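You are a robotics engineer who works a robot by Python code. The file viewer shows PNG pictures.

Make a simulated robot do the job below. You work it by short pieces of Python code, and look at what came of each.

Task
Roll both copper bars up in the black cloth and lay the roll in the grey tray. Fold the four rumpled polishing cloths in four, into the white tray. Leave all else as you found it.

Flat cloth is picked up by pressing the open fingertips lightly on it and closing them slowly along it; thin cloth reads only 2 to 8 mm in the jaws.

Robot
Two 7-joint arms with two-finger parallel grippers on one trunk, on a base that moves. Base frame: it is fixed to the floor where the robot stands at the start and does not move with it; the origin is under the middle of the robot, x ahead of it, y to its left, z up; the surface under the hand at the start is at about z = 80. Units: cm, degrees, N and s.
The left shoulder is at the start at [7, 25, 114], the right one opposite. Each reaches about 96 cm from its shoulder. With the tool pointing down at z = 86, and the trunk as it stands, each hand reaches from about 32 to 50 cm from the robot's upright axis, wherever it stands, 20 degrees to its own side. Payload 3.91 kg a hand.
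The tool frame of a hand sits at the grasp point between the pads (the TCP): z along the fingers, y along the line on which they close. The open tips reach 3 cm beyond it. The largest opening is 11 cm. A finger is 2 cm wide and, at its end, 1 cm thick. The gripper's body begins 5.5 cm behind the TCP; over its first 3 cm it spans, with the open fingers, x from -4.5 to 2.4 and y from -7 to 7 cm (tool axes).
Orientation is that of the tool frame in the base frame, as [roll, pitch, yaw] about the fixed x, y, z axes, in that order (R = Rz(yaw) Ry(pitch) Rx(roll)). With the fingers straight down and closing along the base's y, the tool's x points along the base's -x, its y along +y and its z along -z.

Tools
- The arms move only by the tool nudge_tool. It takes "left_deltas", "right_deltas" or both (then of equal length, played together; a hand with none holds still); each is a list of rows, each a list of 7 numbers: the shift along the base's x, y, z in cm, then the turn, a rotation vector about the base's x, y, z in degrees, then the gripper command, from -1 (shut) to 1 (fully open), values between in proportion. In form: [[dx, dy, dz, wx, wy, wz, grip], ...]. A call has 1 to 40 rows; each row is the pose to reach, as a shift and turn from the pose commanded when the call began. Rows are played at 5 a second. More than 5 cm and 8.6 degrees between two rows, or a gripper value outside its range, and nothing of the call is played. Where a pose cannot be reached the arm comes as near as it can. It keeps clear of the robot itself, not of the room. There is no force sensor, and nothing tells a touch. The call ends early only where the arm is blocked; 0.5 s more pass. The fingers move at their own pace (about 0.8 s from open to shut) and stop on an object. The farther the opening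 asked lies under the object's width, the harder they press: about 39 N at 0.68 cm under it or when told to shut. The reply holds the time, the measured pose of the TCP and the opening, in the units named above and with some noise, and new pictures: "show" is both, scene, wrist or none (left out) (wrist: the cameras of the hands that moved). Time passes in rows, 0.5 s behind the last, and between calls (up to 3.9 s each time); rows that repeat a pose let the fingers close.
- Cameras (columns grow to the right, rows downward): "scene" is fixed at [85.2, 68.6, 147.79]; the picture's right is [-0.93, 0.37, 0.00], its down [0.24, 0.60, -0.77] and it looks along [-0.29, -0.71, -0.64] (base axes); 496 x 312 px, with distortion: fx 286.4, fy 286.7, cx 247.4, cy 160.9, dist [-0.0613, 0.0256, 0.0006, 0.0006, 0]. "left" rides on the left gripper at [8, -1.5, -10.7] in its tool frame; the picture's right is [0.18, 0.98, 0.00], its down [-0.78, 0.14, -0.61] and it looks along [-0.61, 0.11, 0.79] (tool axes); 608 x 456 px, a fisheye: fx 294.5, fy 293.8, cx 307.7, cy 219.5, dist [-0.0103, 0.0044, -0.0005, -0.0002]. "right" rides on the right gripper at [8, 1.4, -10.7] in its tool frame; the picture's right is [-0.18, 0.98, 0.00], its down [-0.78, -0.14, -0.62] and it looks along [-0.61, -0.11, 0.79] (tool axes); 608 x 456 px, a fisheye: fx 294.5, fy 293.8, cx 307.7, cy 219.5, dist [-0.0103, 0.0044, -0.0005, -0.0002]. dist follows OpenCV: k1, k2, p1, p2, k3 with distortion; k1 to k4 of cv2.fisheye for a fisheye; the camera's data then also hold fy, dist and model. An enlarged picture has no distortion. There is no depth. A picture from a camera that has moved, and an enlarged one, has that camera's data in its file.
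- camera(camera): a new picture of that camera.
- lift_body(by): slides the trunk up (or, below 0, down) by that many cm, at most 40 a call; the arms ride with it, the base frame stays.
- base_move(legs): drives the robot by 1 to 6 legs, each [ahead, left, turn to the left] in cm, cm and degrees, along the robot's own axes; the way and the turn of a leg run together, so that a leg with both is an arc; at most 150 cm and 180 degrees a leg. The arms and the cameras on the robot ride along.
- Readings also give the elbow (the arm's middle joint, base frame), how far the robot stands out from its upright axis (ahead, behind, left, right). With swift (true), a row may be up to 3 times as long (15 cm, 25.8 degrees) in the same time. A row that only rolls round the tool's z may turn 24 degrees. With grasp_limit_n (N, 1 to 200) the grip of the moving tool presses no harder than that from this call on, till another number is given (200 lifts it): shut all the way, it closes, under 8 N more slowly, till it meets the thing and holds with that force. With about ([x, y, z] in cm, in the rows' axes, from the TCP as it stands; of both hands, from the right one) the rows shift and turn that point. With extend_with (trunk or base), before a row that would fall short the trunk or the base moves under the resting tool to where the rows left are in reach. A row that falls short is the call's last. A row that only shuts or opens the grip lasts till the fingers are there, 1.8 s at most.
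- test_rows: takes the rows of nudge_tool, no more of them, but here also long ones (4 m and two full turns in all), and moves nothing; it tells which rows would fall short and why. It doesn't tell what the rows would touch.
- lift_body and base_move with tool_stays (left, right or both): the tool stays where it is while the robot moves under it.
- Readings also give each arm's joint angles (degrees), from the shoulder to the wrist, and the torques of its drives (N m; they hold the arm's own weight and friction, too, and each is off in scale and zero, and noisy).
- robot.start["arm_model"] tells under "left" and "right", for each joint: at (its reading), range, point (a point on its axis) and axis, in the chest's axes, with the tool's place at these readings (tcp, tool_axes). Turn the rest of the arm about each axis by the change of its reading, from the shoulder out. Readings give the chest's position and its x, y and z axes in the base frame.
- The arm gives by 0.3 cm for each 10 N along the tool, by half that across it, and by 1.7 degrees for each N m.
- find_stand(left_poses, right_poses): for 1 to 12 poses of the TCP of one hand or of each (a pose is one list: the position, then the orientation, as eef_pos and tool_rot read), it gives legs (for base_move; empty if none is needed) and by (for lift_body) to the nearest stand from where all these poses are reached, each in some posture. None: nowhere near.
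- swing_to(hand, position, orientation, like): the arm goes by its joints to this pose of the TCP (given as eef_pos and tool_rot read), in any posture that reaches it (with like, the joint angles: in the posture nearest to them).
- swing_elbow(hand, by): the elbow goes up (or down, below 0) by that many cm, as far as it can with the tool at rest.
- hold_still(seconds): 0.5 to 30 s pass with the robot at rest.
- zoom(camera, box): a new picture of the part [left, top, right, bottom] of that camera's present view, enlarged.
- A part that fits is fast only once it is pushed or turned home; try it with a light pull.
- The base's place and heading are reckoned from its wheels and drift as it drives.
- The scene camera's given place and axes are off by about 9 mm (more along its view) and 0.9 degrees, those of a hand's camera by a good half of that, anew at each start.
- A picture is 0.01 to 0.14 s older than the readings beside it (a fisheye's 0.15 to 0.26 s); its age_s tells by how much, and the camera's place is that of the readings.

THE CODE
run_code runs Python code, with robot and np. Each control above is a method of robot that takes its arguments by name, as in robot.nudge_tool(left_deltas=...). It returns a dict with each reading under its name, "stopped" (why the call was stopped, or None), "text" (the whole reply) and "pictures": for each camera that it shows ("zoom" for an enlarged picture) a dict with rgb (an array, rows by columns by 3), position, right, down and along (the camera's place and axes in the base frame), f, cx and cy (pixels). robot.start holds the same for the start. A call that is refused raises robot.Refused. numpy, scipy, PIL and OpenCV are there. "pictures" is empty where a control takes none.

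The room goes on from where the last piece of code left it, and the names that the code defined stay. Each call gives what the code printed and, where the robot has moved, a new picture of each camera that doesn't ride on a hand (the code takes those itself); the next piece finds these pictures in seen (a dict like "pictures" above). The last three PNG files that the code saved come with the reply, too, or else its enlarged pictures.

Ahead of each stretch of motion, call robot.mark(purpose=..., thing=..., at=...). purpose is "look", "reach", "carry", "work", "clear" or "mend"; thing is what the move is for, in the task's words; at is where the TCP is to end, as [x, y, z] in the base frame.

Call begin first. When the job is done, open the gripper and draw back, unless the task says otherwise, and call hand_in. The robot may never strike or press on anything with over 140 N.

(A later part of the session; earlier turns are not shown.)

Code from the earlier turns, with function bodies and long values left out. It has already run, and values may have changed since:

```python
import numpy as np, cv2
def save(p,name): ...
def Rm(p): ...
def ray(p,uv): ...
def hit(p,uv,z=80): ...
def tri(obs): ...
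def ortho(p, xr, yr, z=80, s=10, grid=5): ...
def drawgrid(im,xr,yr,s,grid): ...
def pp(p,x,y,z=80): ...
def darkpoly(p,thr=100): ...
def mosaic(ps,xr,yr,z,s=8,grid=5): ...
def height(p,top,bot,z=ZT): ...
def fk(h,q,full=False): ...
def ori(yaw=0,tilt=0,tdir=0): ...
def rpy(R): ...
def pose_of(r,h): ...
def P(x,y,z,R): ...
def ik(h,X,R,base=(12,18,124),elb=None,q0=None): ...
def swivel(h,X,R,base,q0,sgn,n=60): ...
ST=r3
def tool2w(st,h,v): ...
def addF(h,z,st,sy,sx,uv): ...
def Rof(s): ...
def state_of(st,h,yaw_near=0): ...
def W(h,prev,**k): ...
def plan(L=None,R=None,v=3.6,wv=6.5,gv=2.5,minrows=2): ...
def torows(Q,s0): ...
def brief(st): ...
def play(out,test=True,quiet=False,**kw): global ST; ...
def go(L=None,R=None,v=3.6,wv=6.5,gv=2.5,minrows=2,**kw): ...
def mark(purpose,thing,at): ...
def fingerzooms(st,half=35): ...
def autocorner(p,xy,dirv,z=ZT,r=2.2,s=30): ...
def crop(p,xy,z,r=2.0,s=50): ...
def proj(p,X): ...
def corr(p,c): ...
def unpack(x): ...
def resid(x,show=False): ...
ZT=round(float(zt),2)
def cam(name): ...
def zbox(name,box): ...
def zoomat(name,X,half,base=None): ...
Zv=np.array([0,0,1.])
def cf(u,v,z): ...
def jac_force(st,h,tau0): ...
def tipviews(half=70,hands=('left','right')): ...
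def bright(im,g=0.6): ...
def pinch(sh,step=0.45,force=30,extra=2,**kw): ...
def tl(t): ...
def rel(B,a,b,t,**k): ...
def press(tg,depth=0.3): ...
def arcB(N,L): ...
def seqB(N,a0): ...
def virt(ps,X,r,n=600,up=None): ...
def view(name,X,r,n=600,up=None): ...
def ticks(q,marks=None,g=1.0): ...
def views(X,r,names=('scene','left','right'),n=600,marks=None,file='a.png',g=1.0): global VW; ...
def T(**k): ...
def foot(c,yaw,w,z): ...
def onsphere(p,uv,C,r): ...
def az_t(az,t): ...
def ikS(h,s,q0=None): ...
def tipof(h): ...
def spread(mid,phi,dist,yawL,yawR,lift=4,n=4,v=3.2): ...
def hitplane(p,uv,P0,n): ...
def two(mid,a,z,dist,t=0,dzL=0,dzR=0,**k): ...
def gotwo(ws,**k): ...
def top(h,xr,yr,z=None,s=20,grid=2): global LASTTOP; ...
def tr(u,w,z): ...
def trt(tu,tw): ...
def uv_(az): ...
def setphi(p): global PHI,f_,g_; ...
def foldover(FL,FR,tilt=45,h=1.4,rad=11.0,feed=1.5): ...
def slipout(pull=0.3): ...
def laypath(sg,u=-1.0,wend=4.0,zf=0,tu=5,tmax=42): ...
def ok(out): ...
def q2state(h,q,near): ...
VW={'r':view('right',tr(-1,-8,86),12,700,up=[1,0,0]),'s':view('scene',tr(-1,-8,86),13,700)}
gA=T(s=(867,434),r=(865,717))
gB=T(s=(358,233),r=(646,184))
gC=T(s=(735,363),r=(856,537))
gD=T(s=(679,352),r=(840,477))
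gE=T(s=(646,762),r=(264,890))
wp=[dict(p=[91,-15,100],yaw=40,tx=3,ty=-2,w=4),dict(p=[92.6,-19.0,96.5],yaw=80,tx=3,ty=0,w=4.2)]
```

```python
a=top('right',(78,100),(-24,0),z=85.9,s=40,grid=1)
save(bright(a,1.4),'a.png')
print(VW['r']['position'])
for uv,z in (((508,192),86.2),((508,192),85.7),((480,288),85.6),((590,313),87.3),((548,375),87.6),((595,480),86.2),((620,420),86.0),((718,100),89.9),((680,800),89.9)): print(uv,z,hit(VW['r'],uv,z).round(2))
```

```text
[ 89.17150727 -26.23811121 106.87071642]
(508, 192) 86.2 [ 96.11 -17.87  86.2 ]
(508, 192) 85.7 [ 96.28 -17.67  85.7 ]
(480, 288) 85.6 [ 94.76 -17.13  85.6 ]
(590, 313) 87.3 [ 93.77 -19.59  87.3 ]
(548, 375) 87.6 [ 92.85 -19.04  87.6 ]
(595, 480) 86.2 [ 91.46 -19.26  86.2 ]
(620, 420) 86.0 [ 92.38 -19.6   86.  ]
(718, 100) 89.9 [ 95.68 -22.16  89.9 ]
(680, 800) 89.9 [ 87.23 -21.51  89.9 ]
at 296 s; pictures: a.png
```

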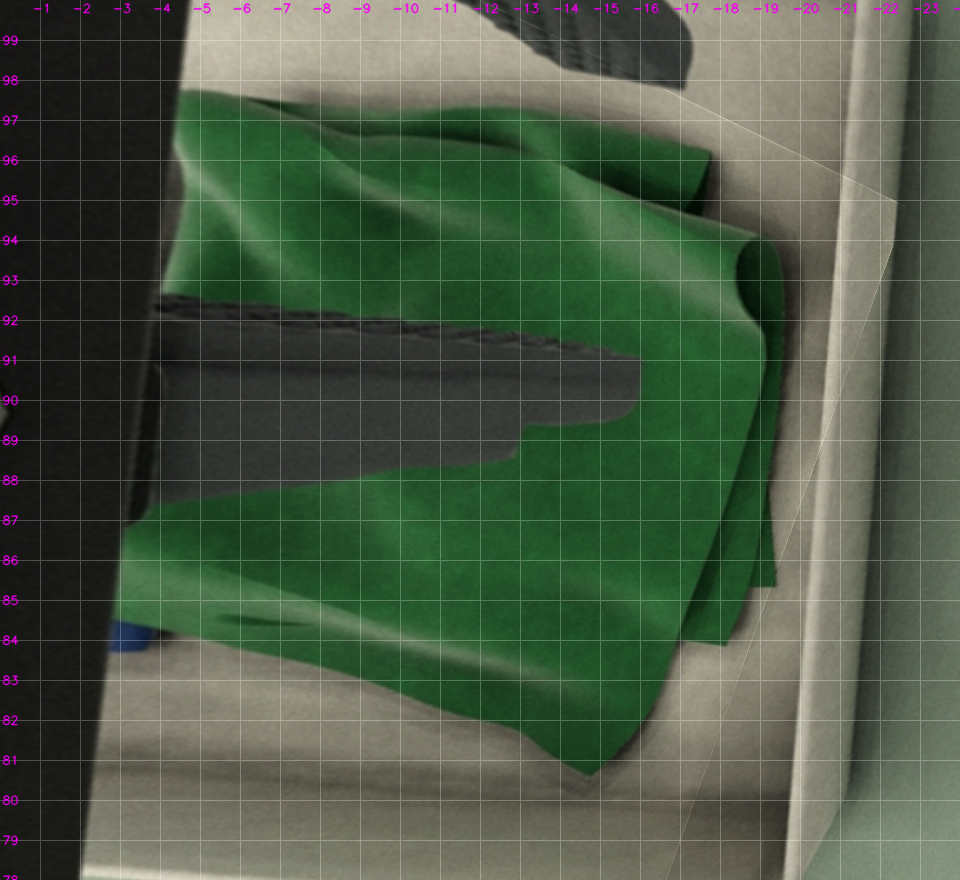

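```python
mark('mend','green polishing cloth',[93.1,-18.3,89.6])
go(R=[dict(p=[93.05,-18.35,92],yaw=71,tx=0,w=4.0,v=2),dict(p=[93.1,-18.3,89.6],v=1)])
views([93,-18.5,86.5],5,names=('scene','right'),n=800,file='b.png',g=1.4)
```

```text
rows 6
L at [59.87, 47.11, 104.06, -90.02, 0.14, -45.2, 4.0] err [-0.13, 0.11, 0.06, -0.02, 0.14, -0.2] q [94, 78, -104, 115, 128, -57, -69] elb [29, 81, 124]
R at [93.07, -18.34, 89.62, 71.0, -0.03, -0.09, 4.08] err [-0.03, -0.04, 0.02, 0.0, -0.03, -0.09] q [76, 20, -80, 25, 79, -81, -66] elb [56, -19, 115]
t 297.6 stopped None chest z 123.77
at 298 s; pictures: scene, b.png
```

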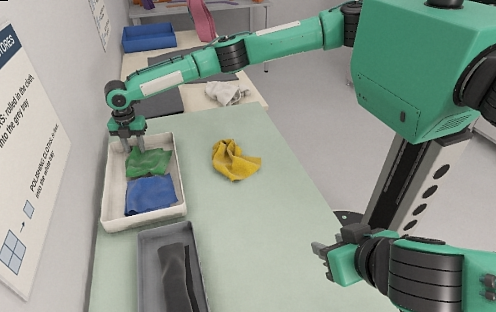

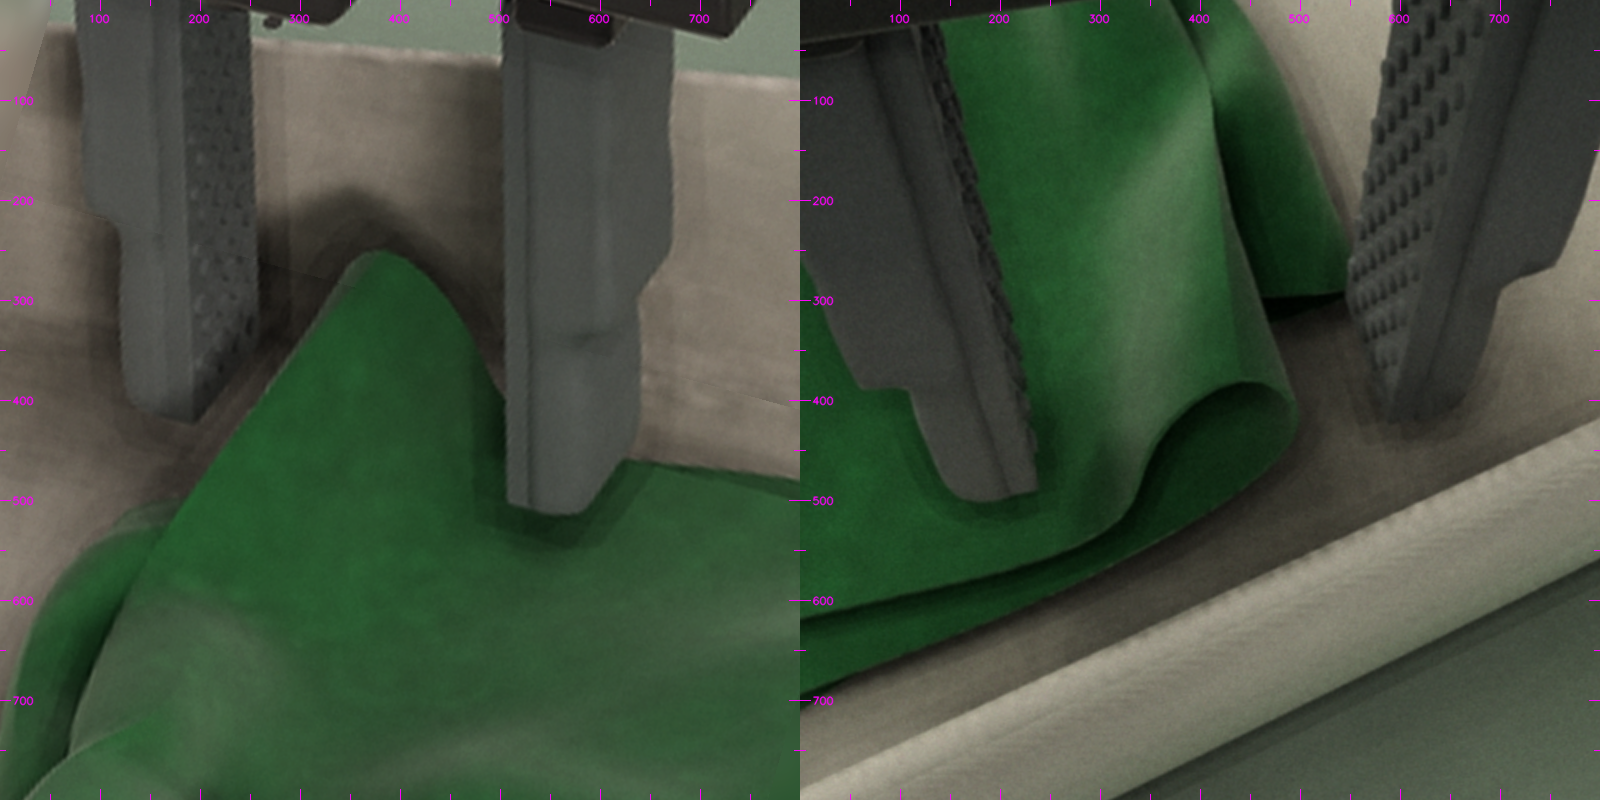

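```python
pinch({'right':[0.85,-0.25,-0.2]},step=0.7,force=20,extra=2)
views([93,-18.5,86.5],6,names=('scene','right'),n=800,file='b.png',g=1.4)
```

```text
rows 7
L at [59.86, 47.13, 104.06, -90.02, 0.14, -45.2, 4.0] err [-0.14, 0.13, 0.06, -0.02, 0.14, -0.2] q [94, 78, -104, 115, 128, -57, -69] elb [29, 81, 124]
R at [94.03, -18.6, 89.41, 71.0, -0.09, 0.03, 0.2] err [0.08, -0.05, 0.01, 0.0, -0.09, 0.03] q [78, 13, -82, 10, 83, -79, -74] elb [57, -15, 116]
t 300.4 stopped None chest z 123.7
at 300 s; pictures: scene, b.png
```

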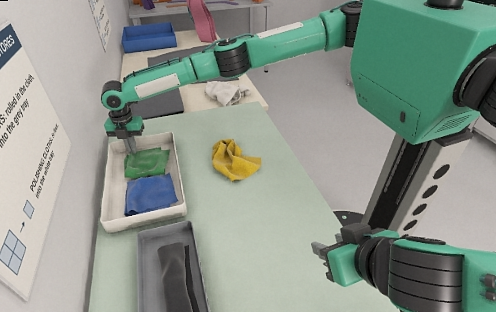

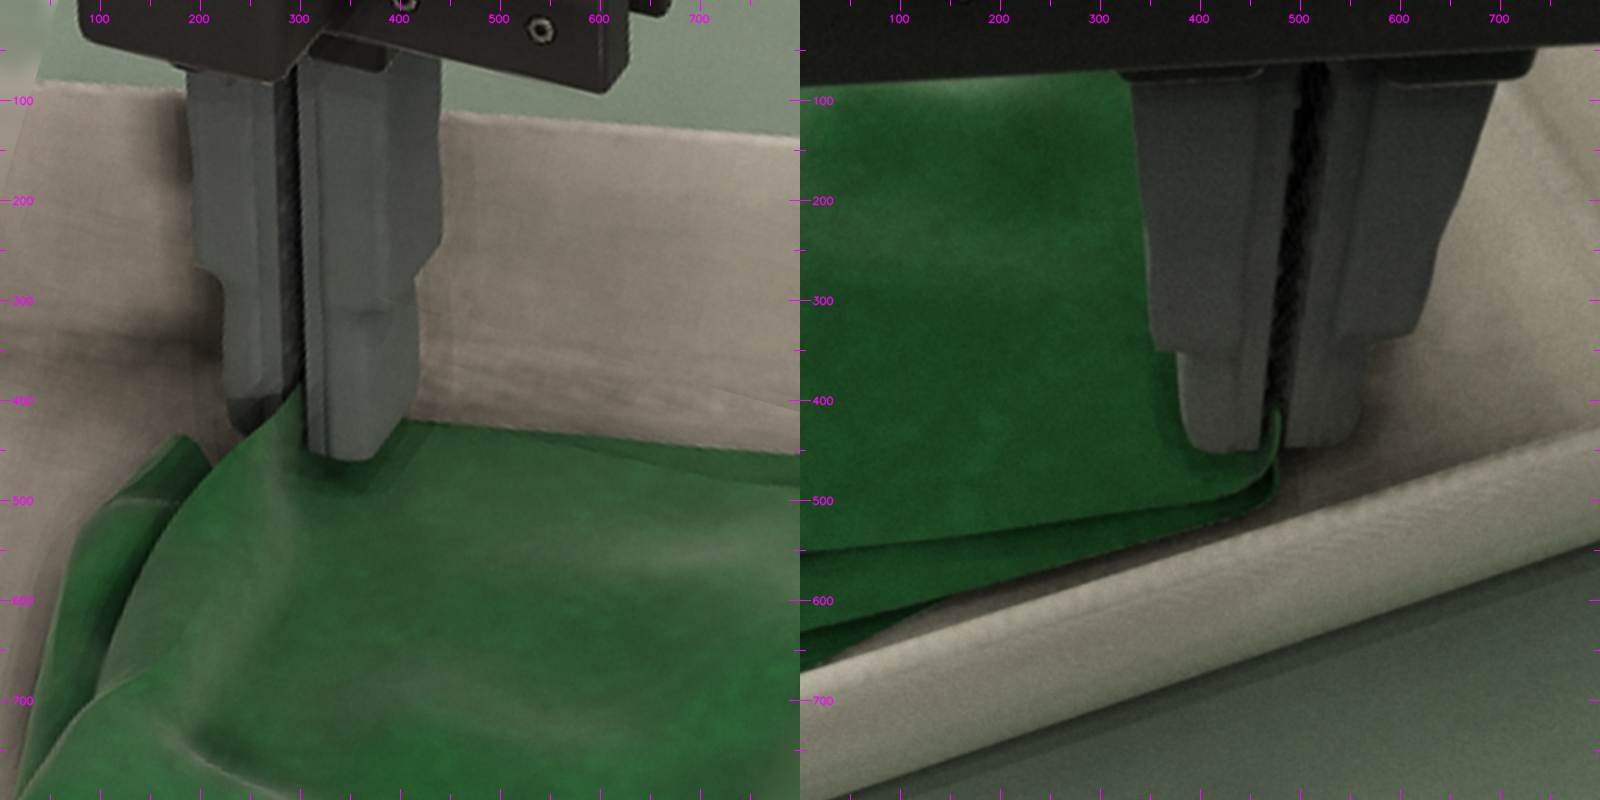

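```python
mark('mend','green polishing cloth',[96.3,-19,90.2])
go(R=[dict(tip=[94.9,-18.8,87.3],yaw=77,tx=6,v=1),dict(tip=[97.0,-19.1,87.3],yaw=85,tx=15,v=0.9)],wv=3)
a=top('right',(78,100),(-24,0),z=85.6,s=36,grid=1)
save(bright(a,1.4),'a.png')
views([90,-12,86.5],11,names=('scene',),n=900,file='b.png',g=1.3)
```

```text
rows 9
L at [59.87, 47.1, 104.06, -90.02, 0.14, -45.1, 4.0] err [-0.13, 0.1, 0.06, -0.02, 0.14, -0.1] q [94, 78, -104, 115, 128, -57, -69] elb [29, 81, 124]
R at [96.19, -19.15, 90.18, 84.93, 14.86, 0.0, 0.2] err [-0.03, -0.05, -0.02, -0.07, -0.14, 0.0] q [76, 26, -82, 36, 79, -66, -74] elb [55, -23, 115]
t 303.4 stopped None chest z 123.7
at 303 s; pictures: scene, a.png, b.png
```

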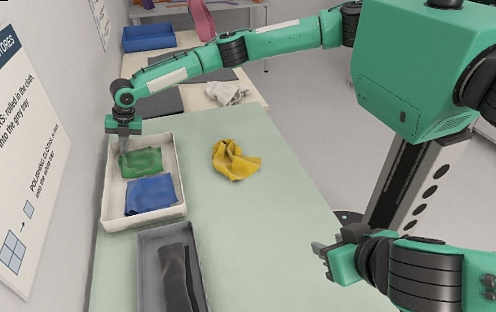

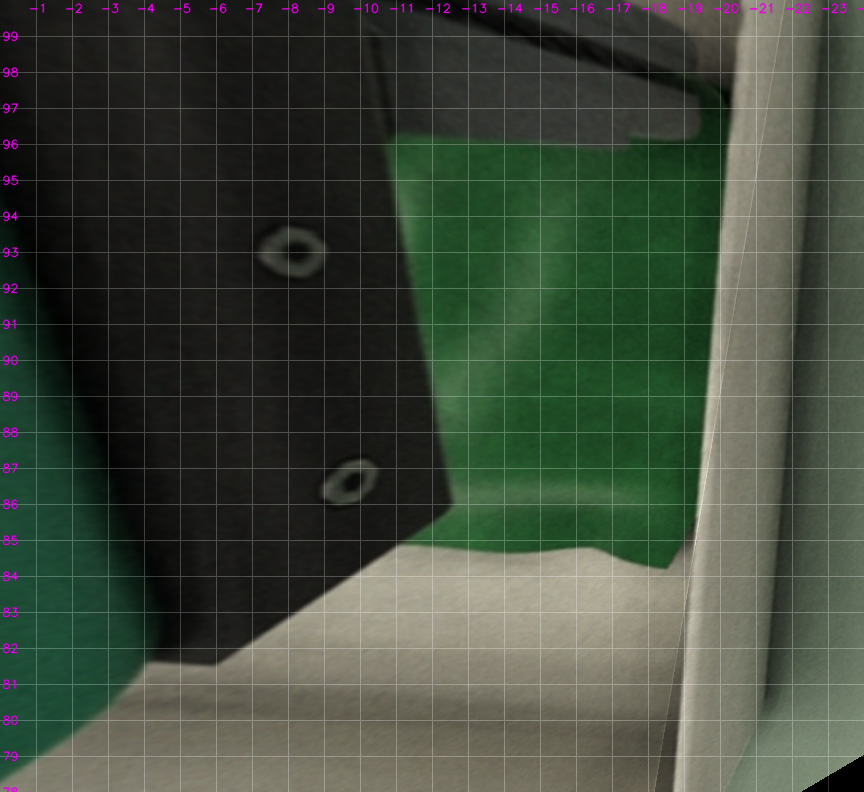

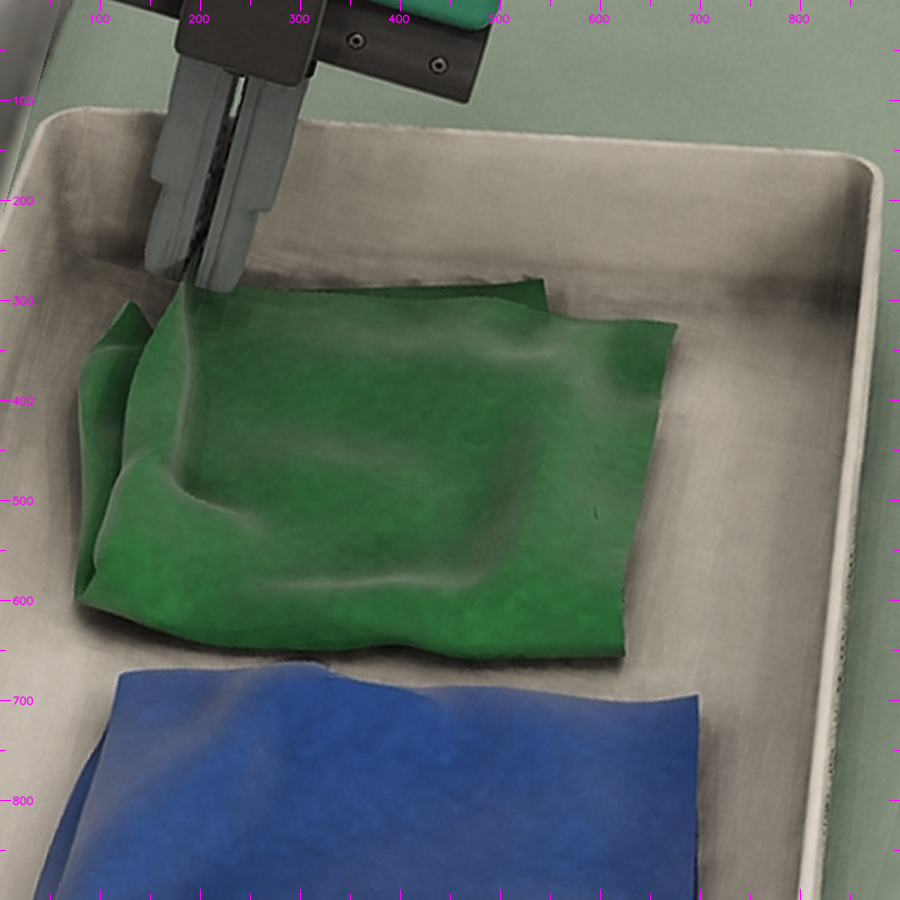

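```python
print(hit(VW['s'],(545,280),85.4),hit(VW['s'],(678,323),85.5),hit(VW['s'],(130,302),86.6),hit(VW['s'],(75,597),86.3),hit(VW['s'],(625,657),85.8))
mark('mend','green polishing cloth',[98,-19.3,90])
go(R=[dict(tip=[96.6,-18.4,90.0],tx=15,v=1.3),dict(tip=[97.6,-18.0,91.3],tx=17,v=1.2),dict(tip=[98.7,-18.7,89.6],tx=19,v=1.2),dict(tip=[99.0,-19.3,87.3],yaw=86,tx=21,v=1.0)],wv=3)
a=top('right',(78,102),(-24,0),z=85.6,s=36,grid=1)
save(bright(a,1.4),'a.png')
views([90,-12,86.5],11,names=('scene',),n=900,file='b.png',g=1.3)
```

```text
[ 88.07135589 -20.98058531  85.4       ] [ 84.54079253 -19.11395408  85.5       ] [ 98.57115698 -17.59590767  86.6       ] [98.42019605 -6.02049057 86.3       ] [85.50028411 -5.25976613 85.8       ]
rows 9
L at [59.88, 47.11, 104.06, -90.02, 0.14, -45.1, 4.0] err [-0.12, 0.11, 0.06, -0.02, 0.14, -0.1] q [94, 78, -104, 115, 128, -57, -69] elb [29, 81, 124]
R at [97.88, -19.31, 90.04, 86.14, 20.94, 0.02, 0.2] err [-0.04, -0.01, -0.06, 0.14, -0.06, 0.02] q [75, 26, -80, 36, 76, -60, -75] elb [54, -23, 114]
t 305.5 stopped None chest z 123.7
at 306 s; pictures: scene, a.png, b.png
```

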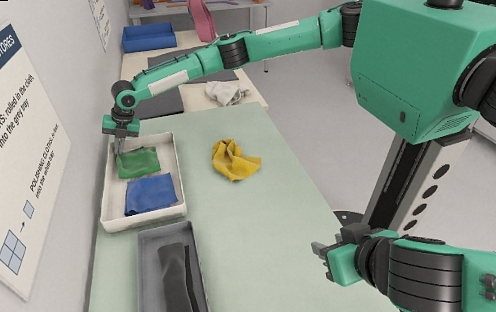

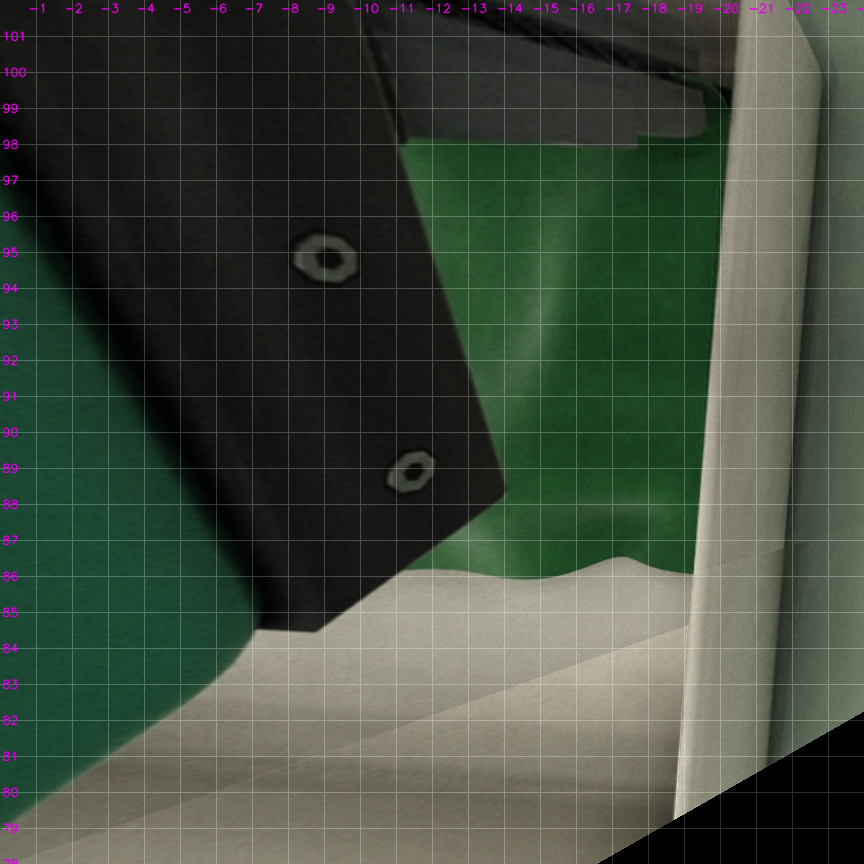

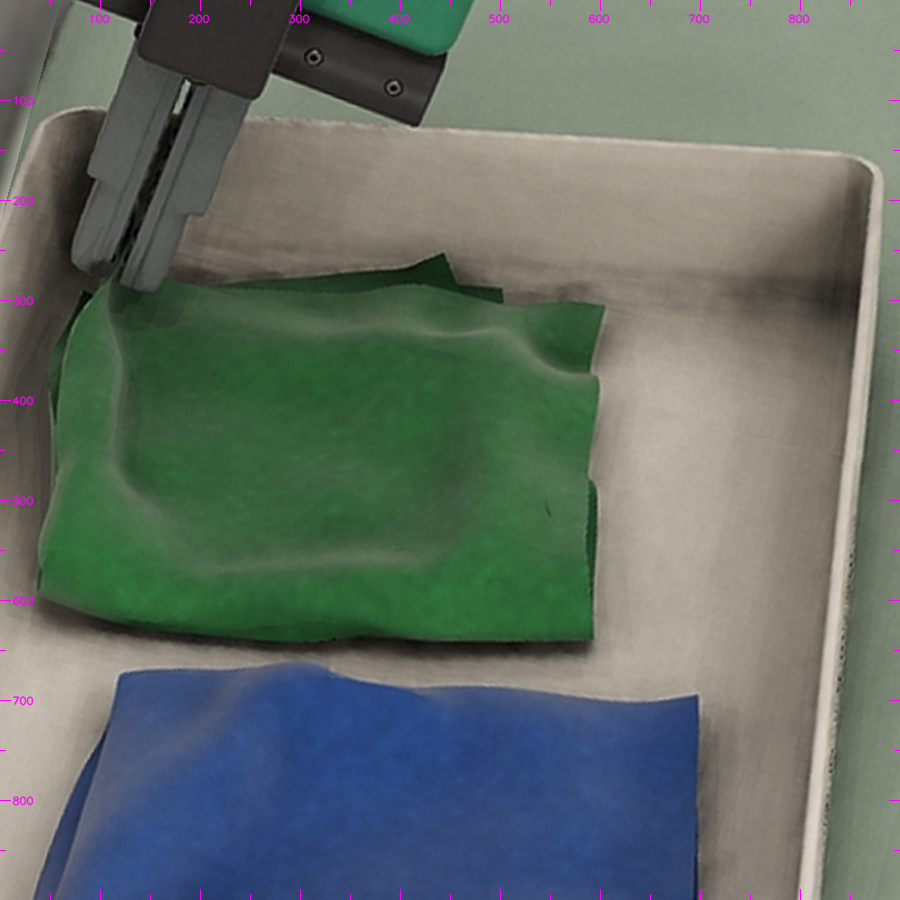

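```python
a=top('scene',(48,74),(-16,12),z=ZT+0.15,s=32,grid=2)
save(a,'a.png')
views([55,-1,85.3],6,names=('scene','left'),n=800,file='b.png',g=1.1)
```

```text
at 306 s; pictures: a.png, b.png
```

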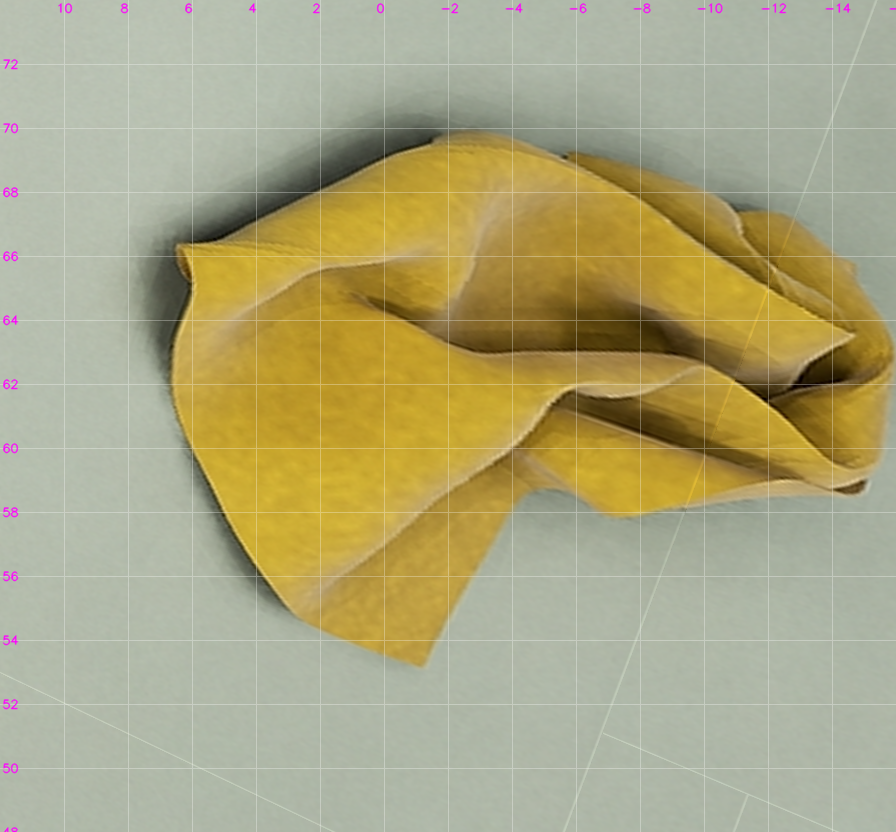

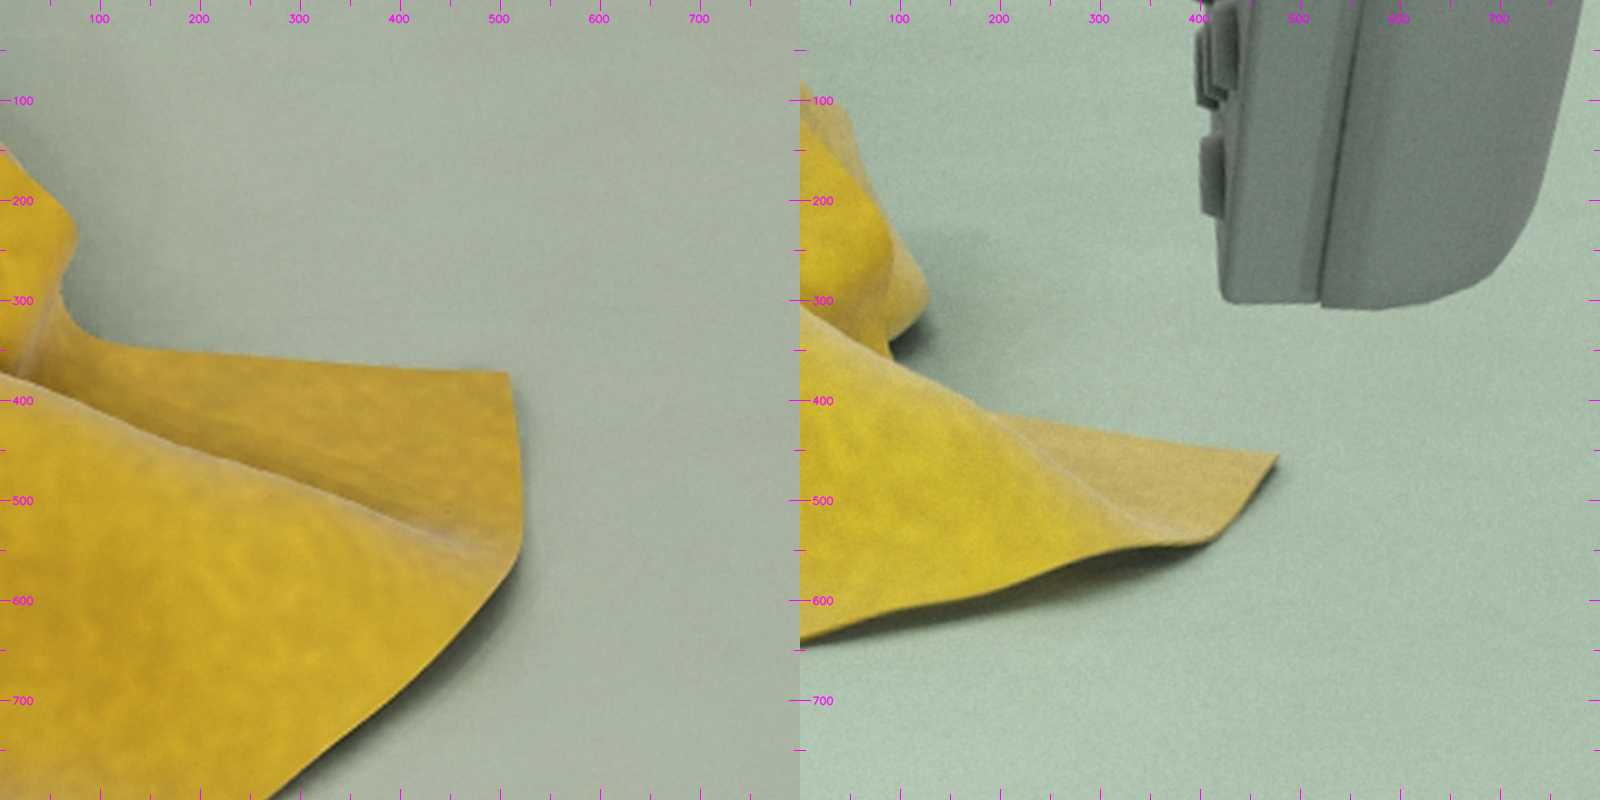

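```python
K=hit(VW['s'],(508,372),ZT+0.1); b=uv_(20); print(K)
mark('clear','green polishing cloth',[95,-18,98])
t=tipof('right')
go(R=[dict(tip=t+[-0.3,0,0.05],w=1.3,n=2),dict(tip=t+[-1.6,0.3,3.5],v=1.5)],quiet=True,grasp_limit_n=39)
mark('reach','yellow polishing cloth',[*(K+0.6*b)[:2],92])
go(R=[dict(p=[91,-17,99],tx=12,yaw=90,w=2.2),dict(p=[70,-8,101],tx=3,yaw=100,w=3.0,v=4.5),dict(p=[56,-2,97],yaw=108,**az_t(20,1.5),v=4.2),dict(p=[*(K+0.6*b)[:2],92],yaw=110,v=2.5)])
views(K+b*1.2,4.5,names=('scene','right'),n=800,file='b.png',marks={'K':K,**foot(K+1.2*b,110,3.0,ZT+0.1)})
save(ticks(view('scene',[91,-5,86.5],17,n=800),g=1.2),'a.png')
```

```text
[53.12048005 -1.23078251 85.06      ]
rows 16
L at [59.87, 47.1, 104.06, -90.02, 0.14, -45.1, 4.0] err [-0.13, 0.1, 0.06, -0.02, 0.14, -0.1] q [94, 78, -104, 115, 128, -57, -69] elb [29, 81, 124]
R at [53.68, -1.09, 91.99, 109.9, 1.26, 0.35, 2.92] err [-0.0, -0.06, -0.01, -0.1, -0.15, -0.16] q [70, 50, -90, 129, 69, -85, -31] elb [44, -37, 114]
t 311.4 stopped None chest z 123.83
at 311 s; pictures: scene, b.png, a.png
```

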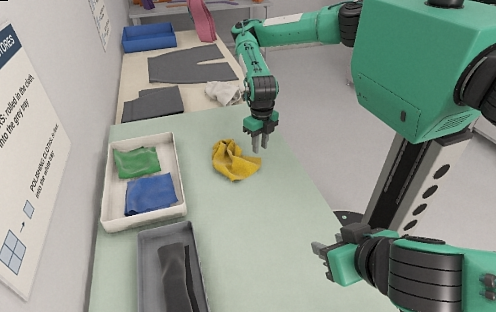

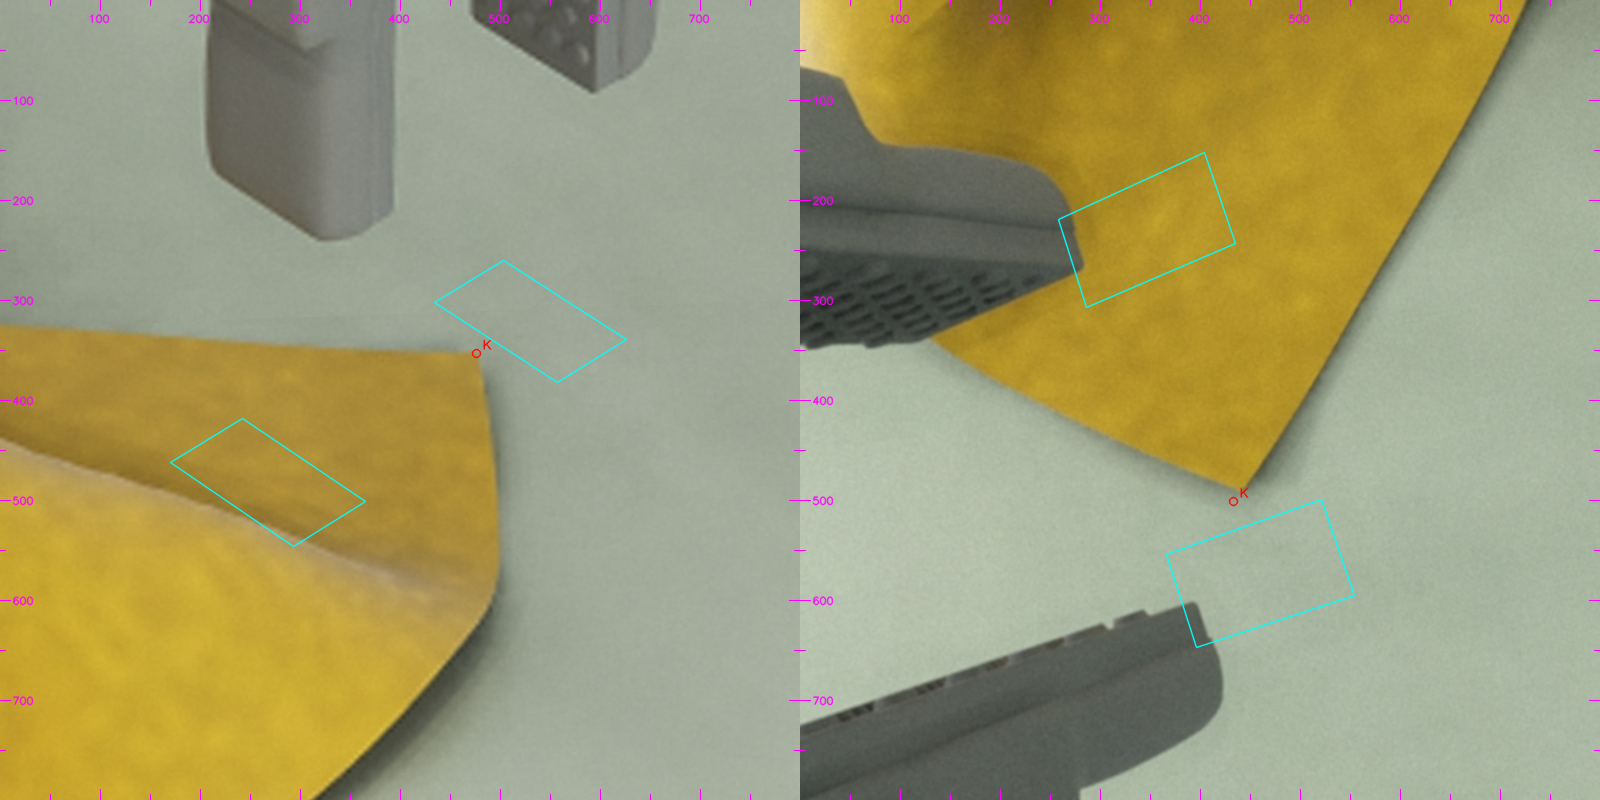

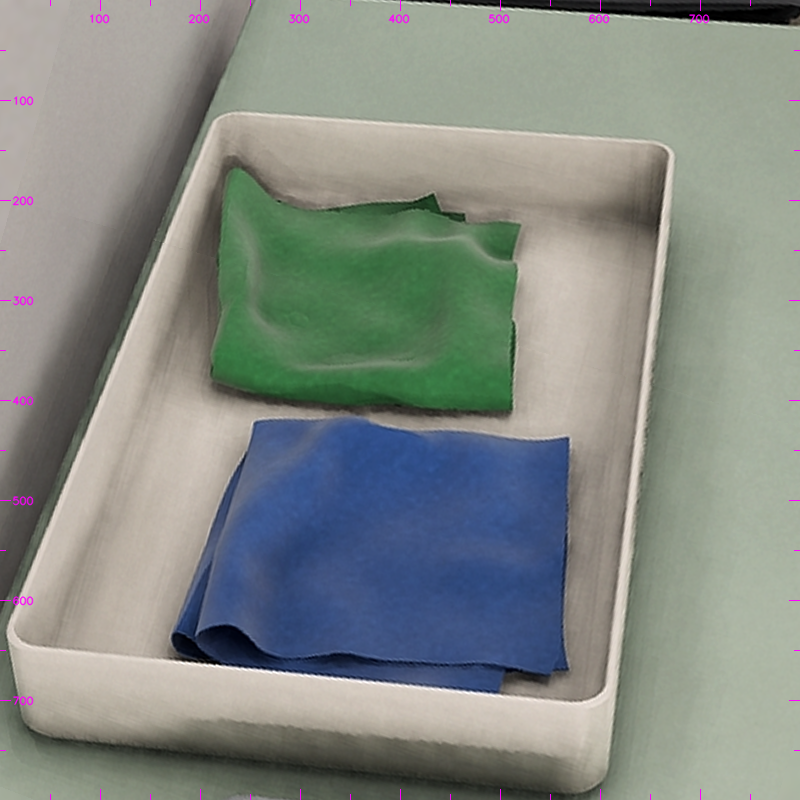

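```python
K2=hit(VW['r'],(443,488),ZT+0.15); print(K2)
c=K2+1.15*b
mark('reach','yellow polishing cloth',[c[0],c[1],87.9])
c0=K2+0.6*b
go(R=[dict(p=[c0[0],c0[1],89.2],v=1.6),dict(p=[c[0],c[1],88.45],v=0.7),dict(z=87.87,v=0.5)])
views(K+b*1.2,4.0,names=('scene','right'),n=800,file='b.png')
```

```text
[53.27472329 -1.36797679 85.11      ]
rows 6
L at [59.81, 47.11, 104.09, -90.08, 0.18, -45.1, 4.0] err [-0.19, 0.11, 0.09, -0.08, 0.18, -0.1] q [94, 78, -104, 115, 128, -57, -69] elb [29, 81, 124]
R at [54.36, -0.94, 88.13, 109.8, 1.35, 0.38, 2.92] err [0.0, 0.03, 0.26, -0.2, -0.06, -0.13] q [66, 49, -92, 125, 64, -82, -32] elb [44, -36, 113]
t 312.9 stopped None chest z 123.86
at 313 s; pictures: scene, b.png
```

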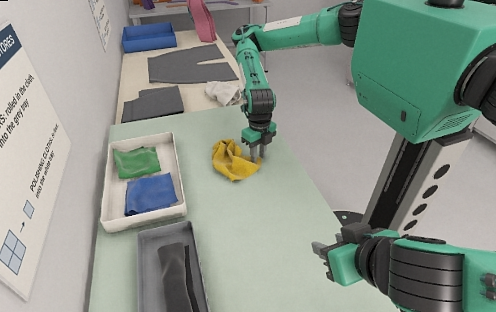

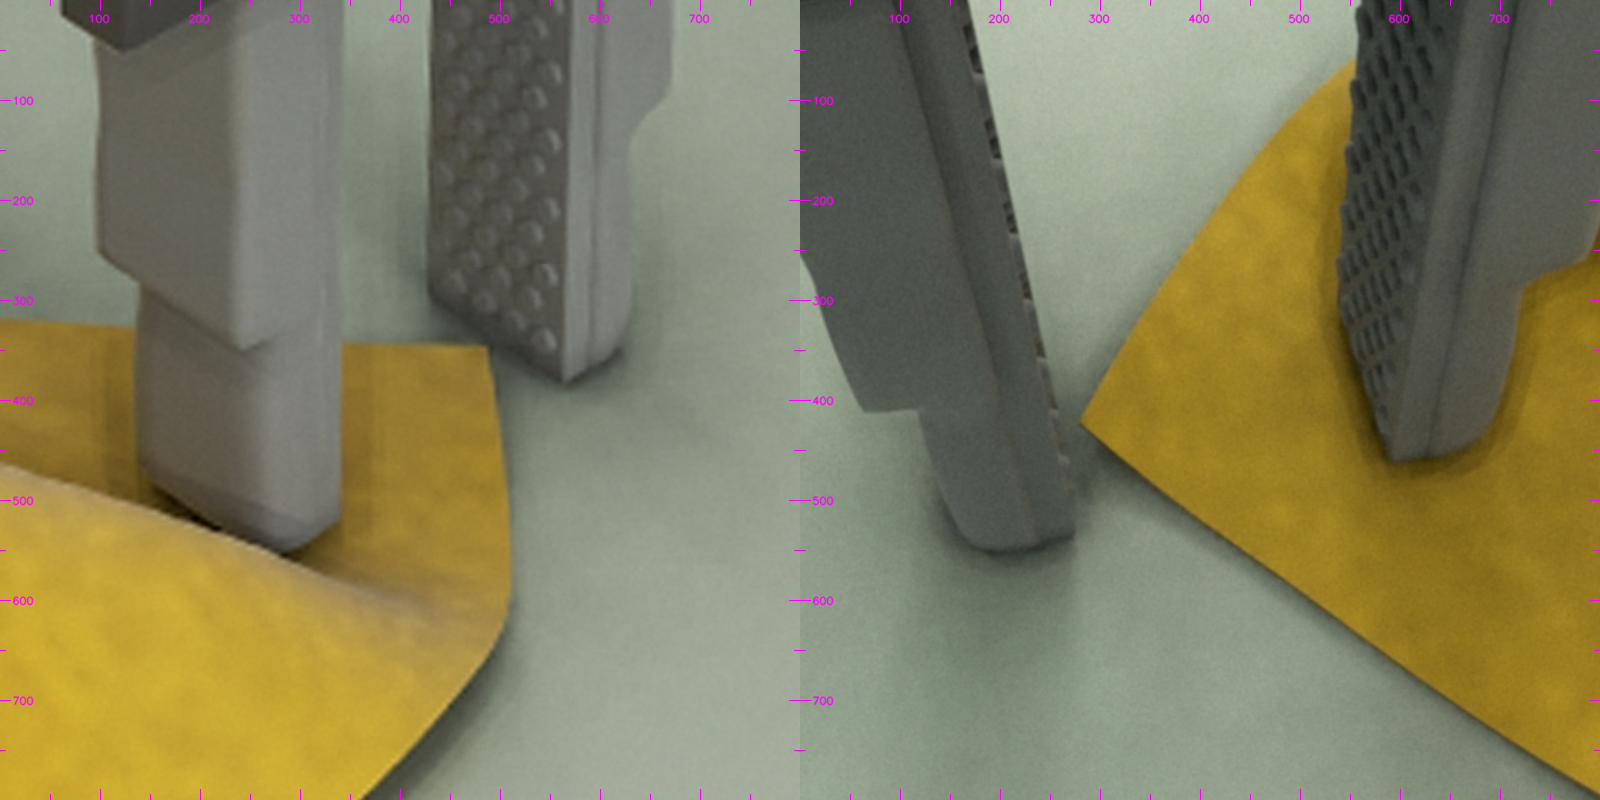

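```python
pinch({'right':1.4*b})
views(K+b*2.5+Zv*0.5,4.0,names=('scene','right'),n=800,file='b.png')
```

```text
rows 8
L at [59.84, 47.12, 104.07, -90.12, 0.06, -45.1, 4.0] err [-0.16, 0.12, 0.07, -0.12, 0.06, -0.1] q [94, 78, -104, 115, 128, -57, -69] elb [29, 81, 124]
R at [55.6, -0.52, 88.18, 110.1, 1.44, 0.42, 0.16] err [-0.07, -0.02, 0.31, 0.1, 0.03, -0.09] q [68, 48, -93, 123, 65, -82, -33] elb [45, -36, 113]
t 314.5 stopped None chest z 123.84
at 315 s; pictures: scene, b.png
```

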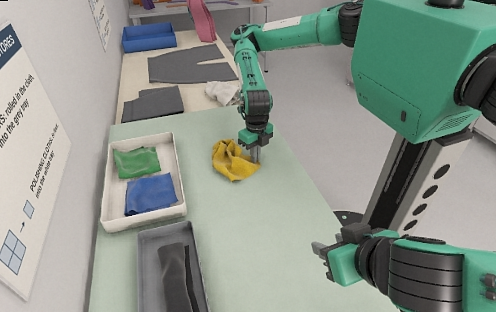

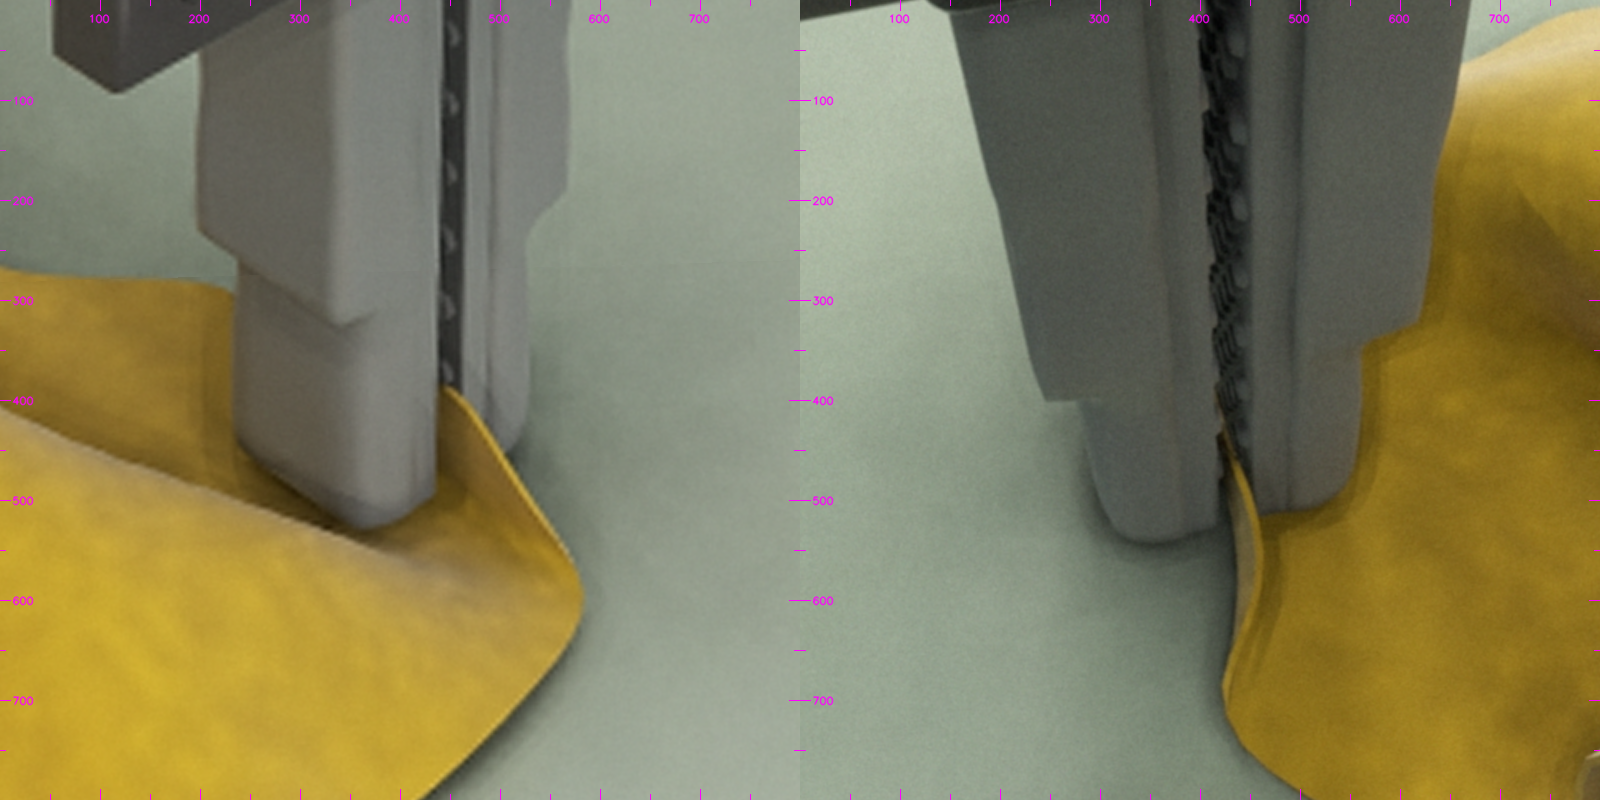

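```python
mark('carry','yellow polishing cloth',[58,10,130])
go(R=[dict(p=[56.5,-0.5,94],v=2.5),dict(p=[59,0.5,112],yaw=102,tx=0,ty=6,v=4),dict(p=[58.5,5,126],yaw=94,ty=13,v=3.2),dict(p=[58,10,130],yaw=90,ty=15,v=1.8)],grasp_limit_n=39)
ST=robot.hold_still(seconds=1.0)
views([58,11,109],22,names=('scene','left','right'),n=640,file='b.png')
```

```text
rows 17
L at [59.89, 47.13, 104.08, -90.0, 0.0, -45.2, 4.0] err [-0.11, 0.13, 0.08, -0.0, 0.0, -0.2] q [94, 78, -104, 115, 128, -57, -69] elb [29, 81, 124]
R at [58.04, 10.02, 130.01, 90.13, -0.23, 15.2, 0.16] err [0.04, 0.02, 0.01, 0.13, -0.23, 0.2] q [104, 34, -67, 110, 115, -99, -6] elb [52, -28, 133]
t 318.8 stopped None chest z 123.76
at 322 s; pictures: scene, b.png
```

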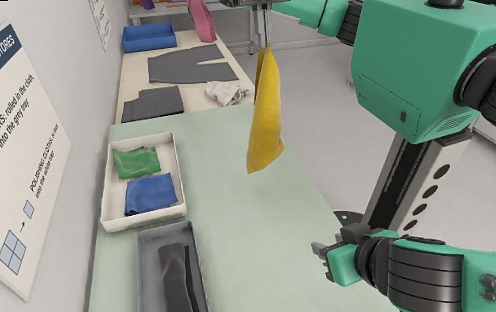

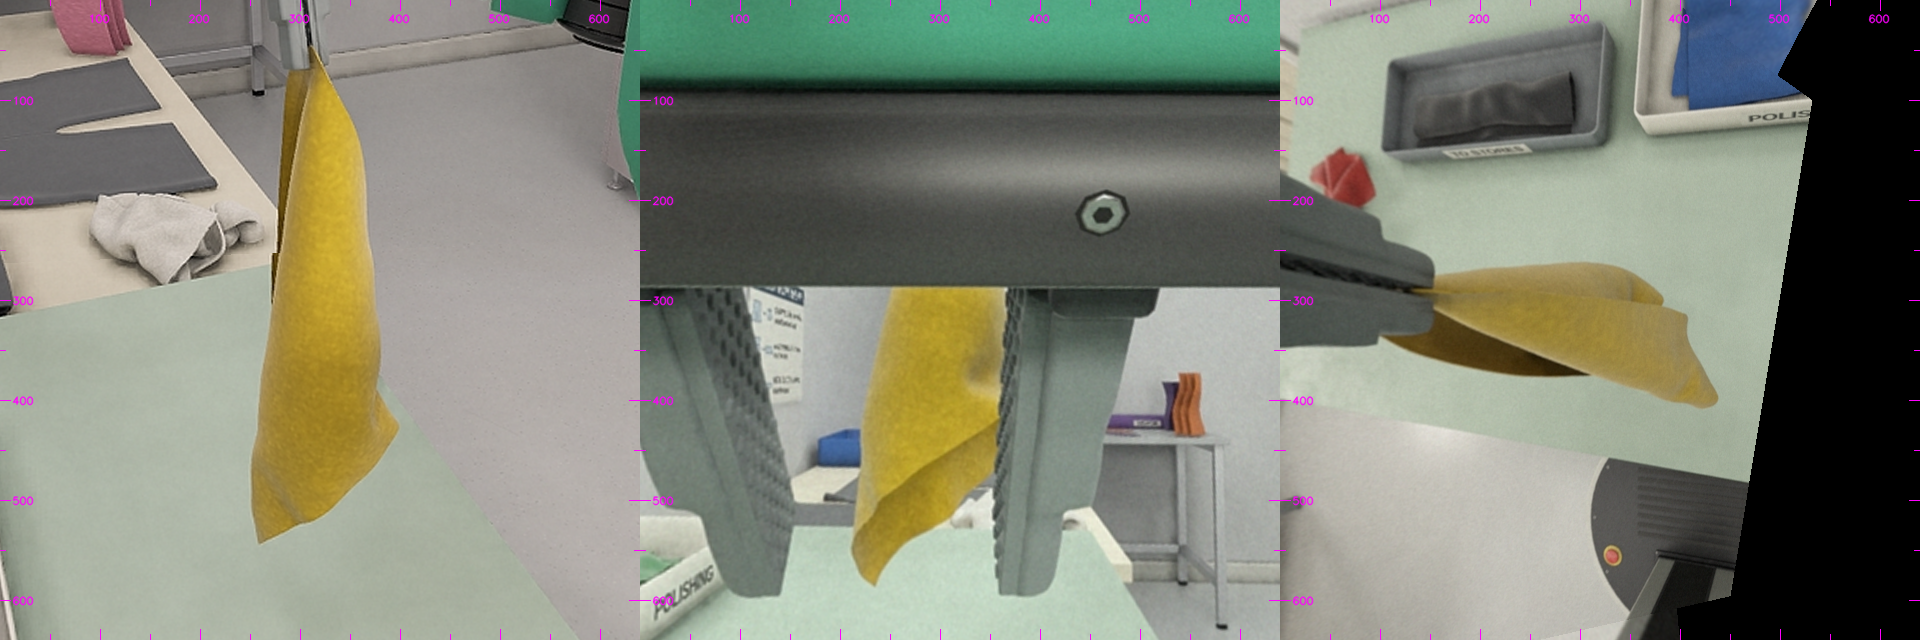

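```python
views([58,11,99],11,names=('scene','left','right'),n=640,file='b.png',g=1.15)
q=view('scene',[58,11,112],14,n=900); save(ticks(q),'a.png')
```

```text
at 322 s; pictures: b.png, a.png
```

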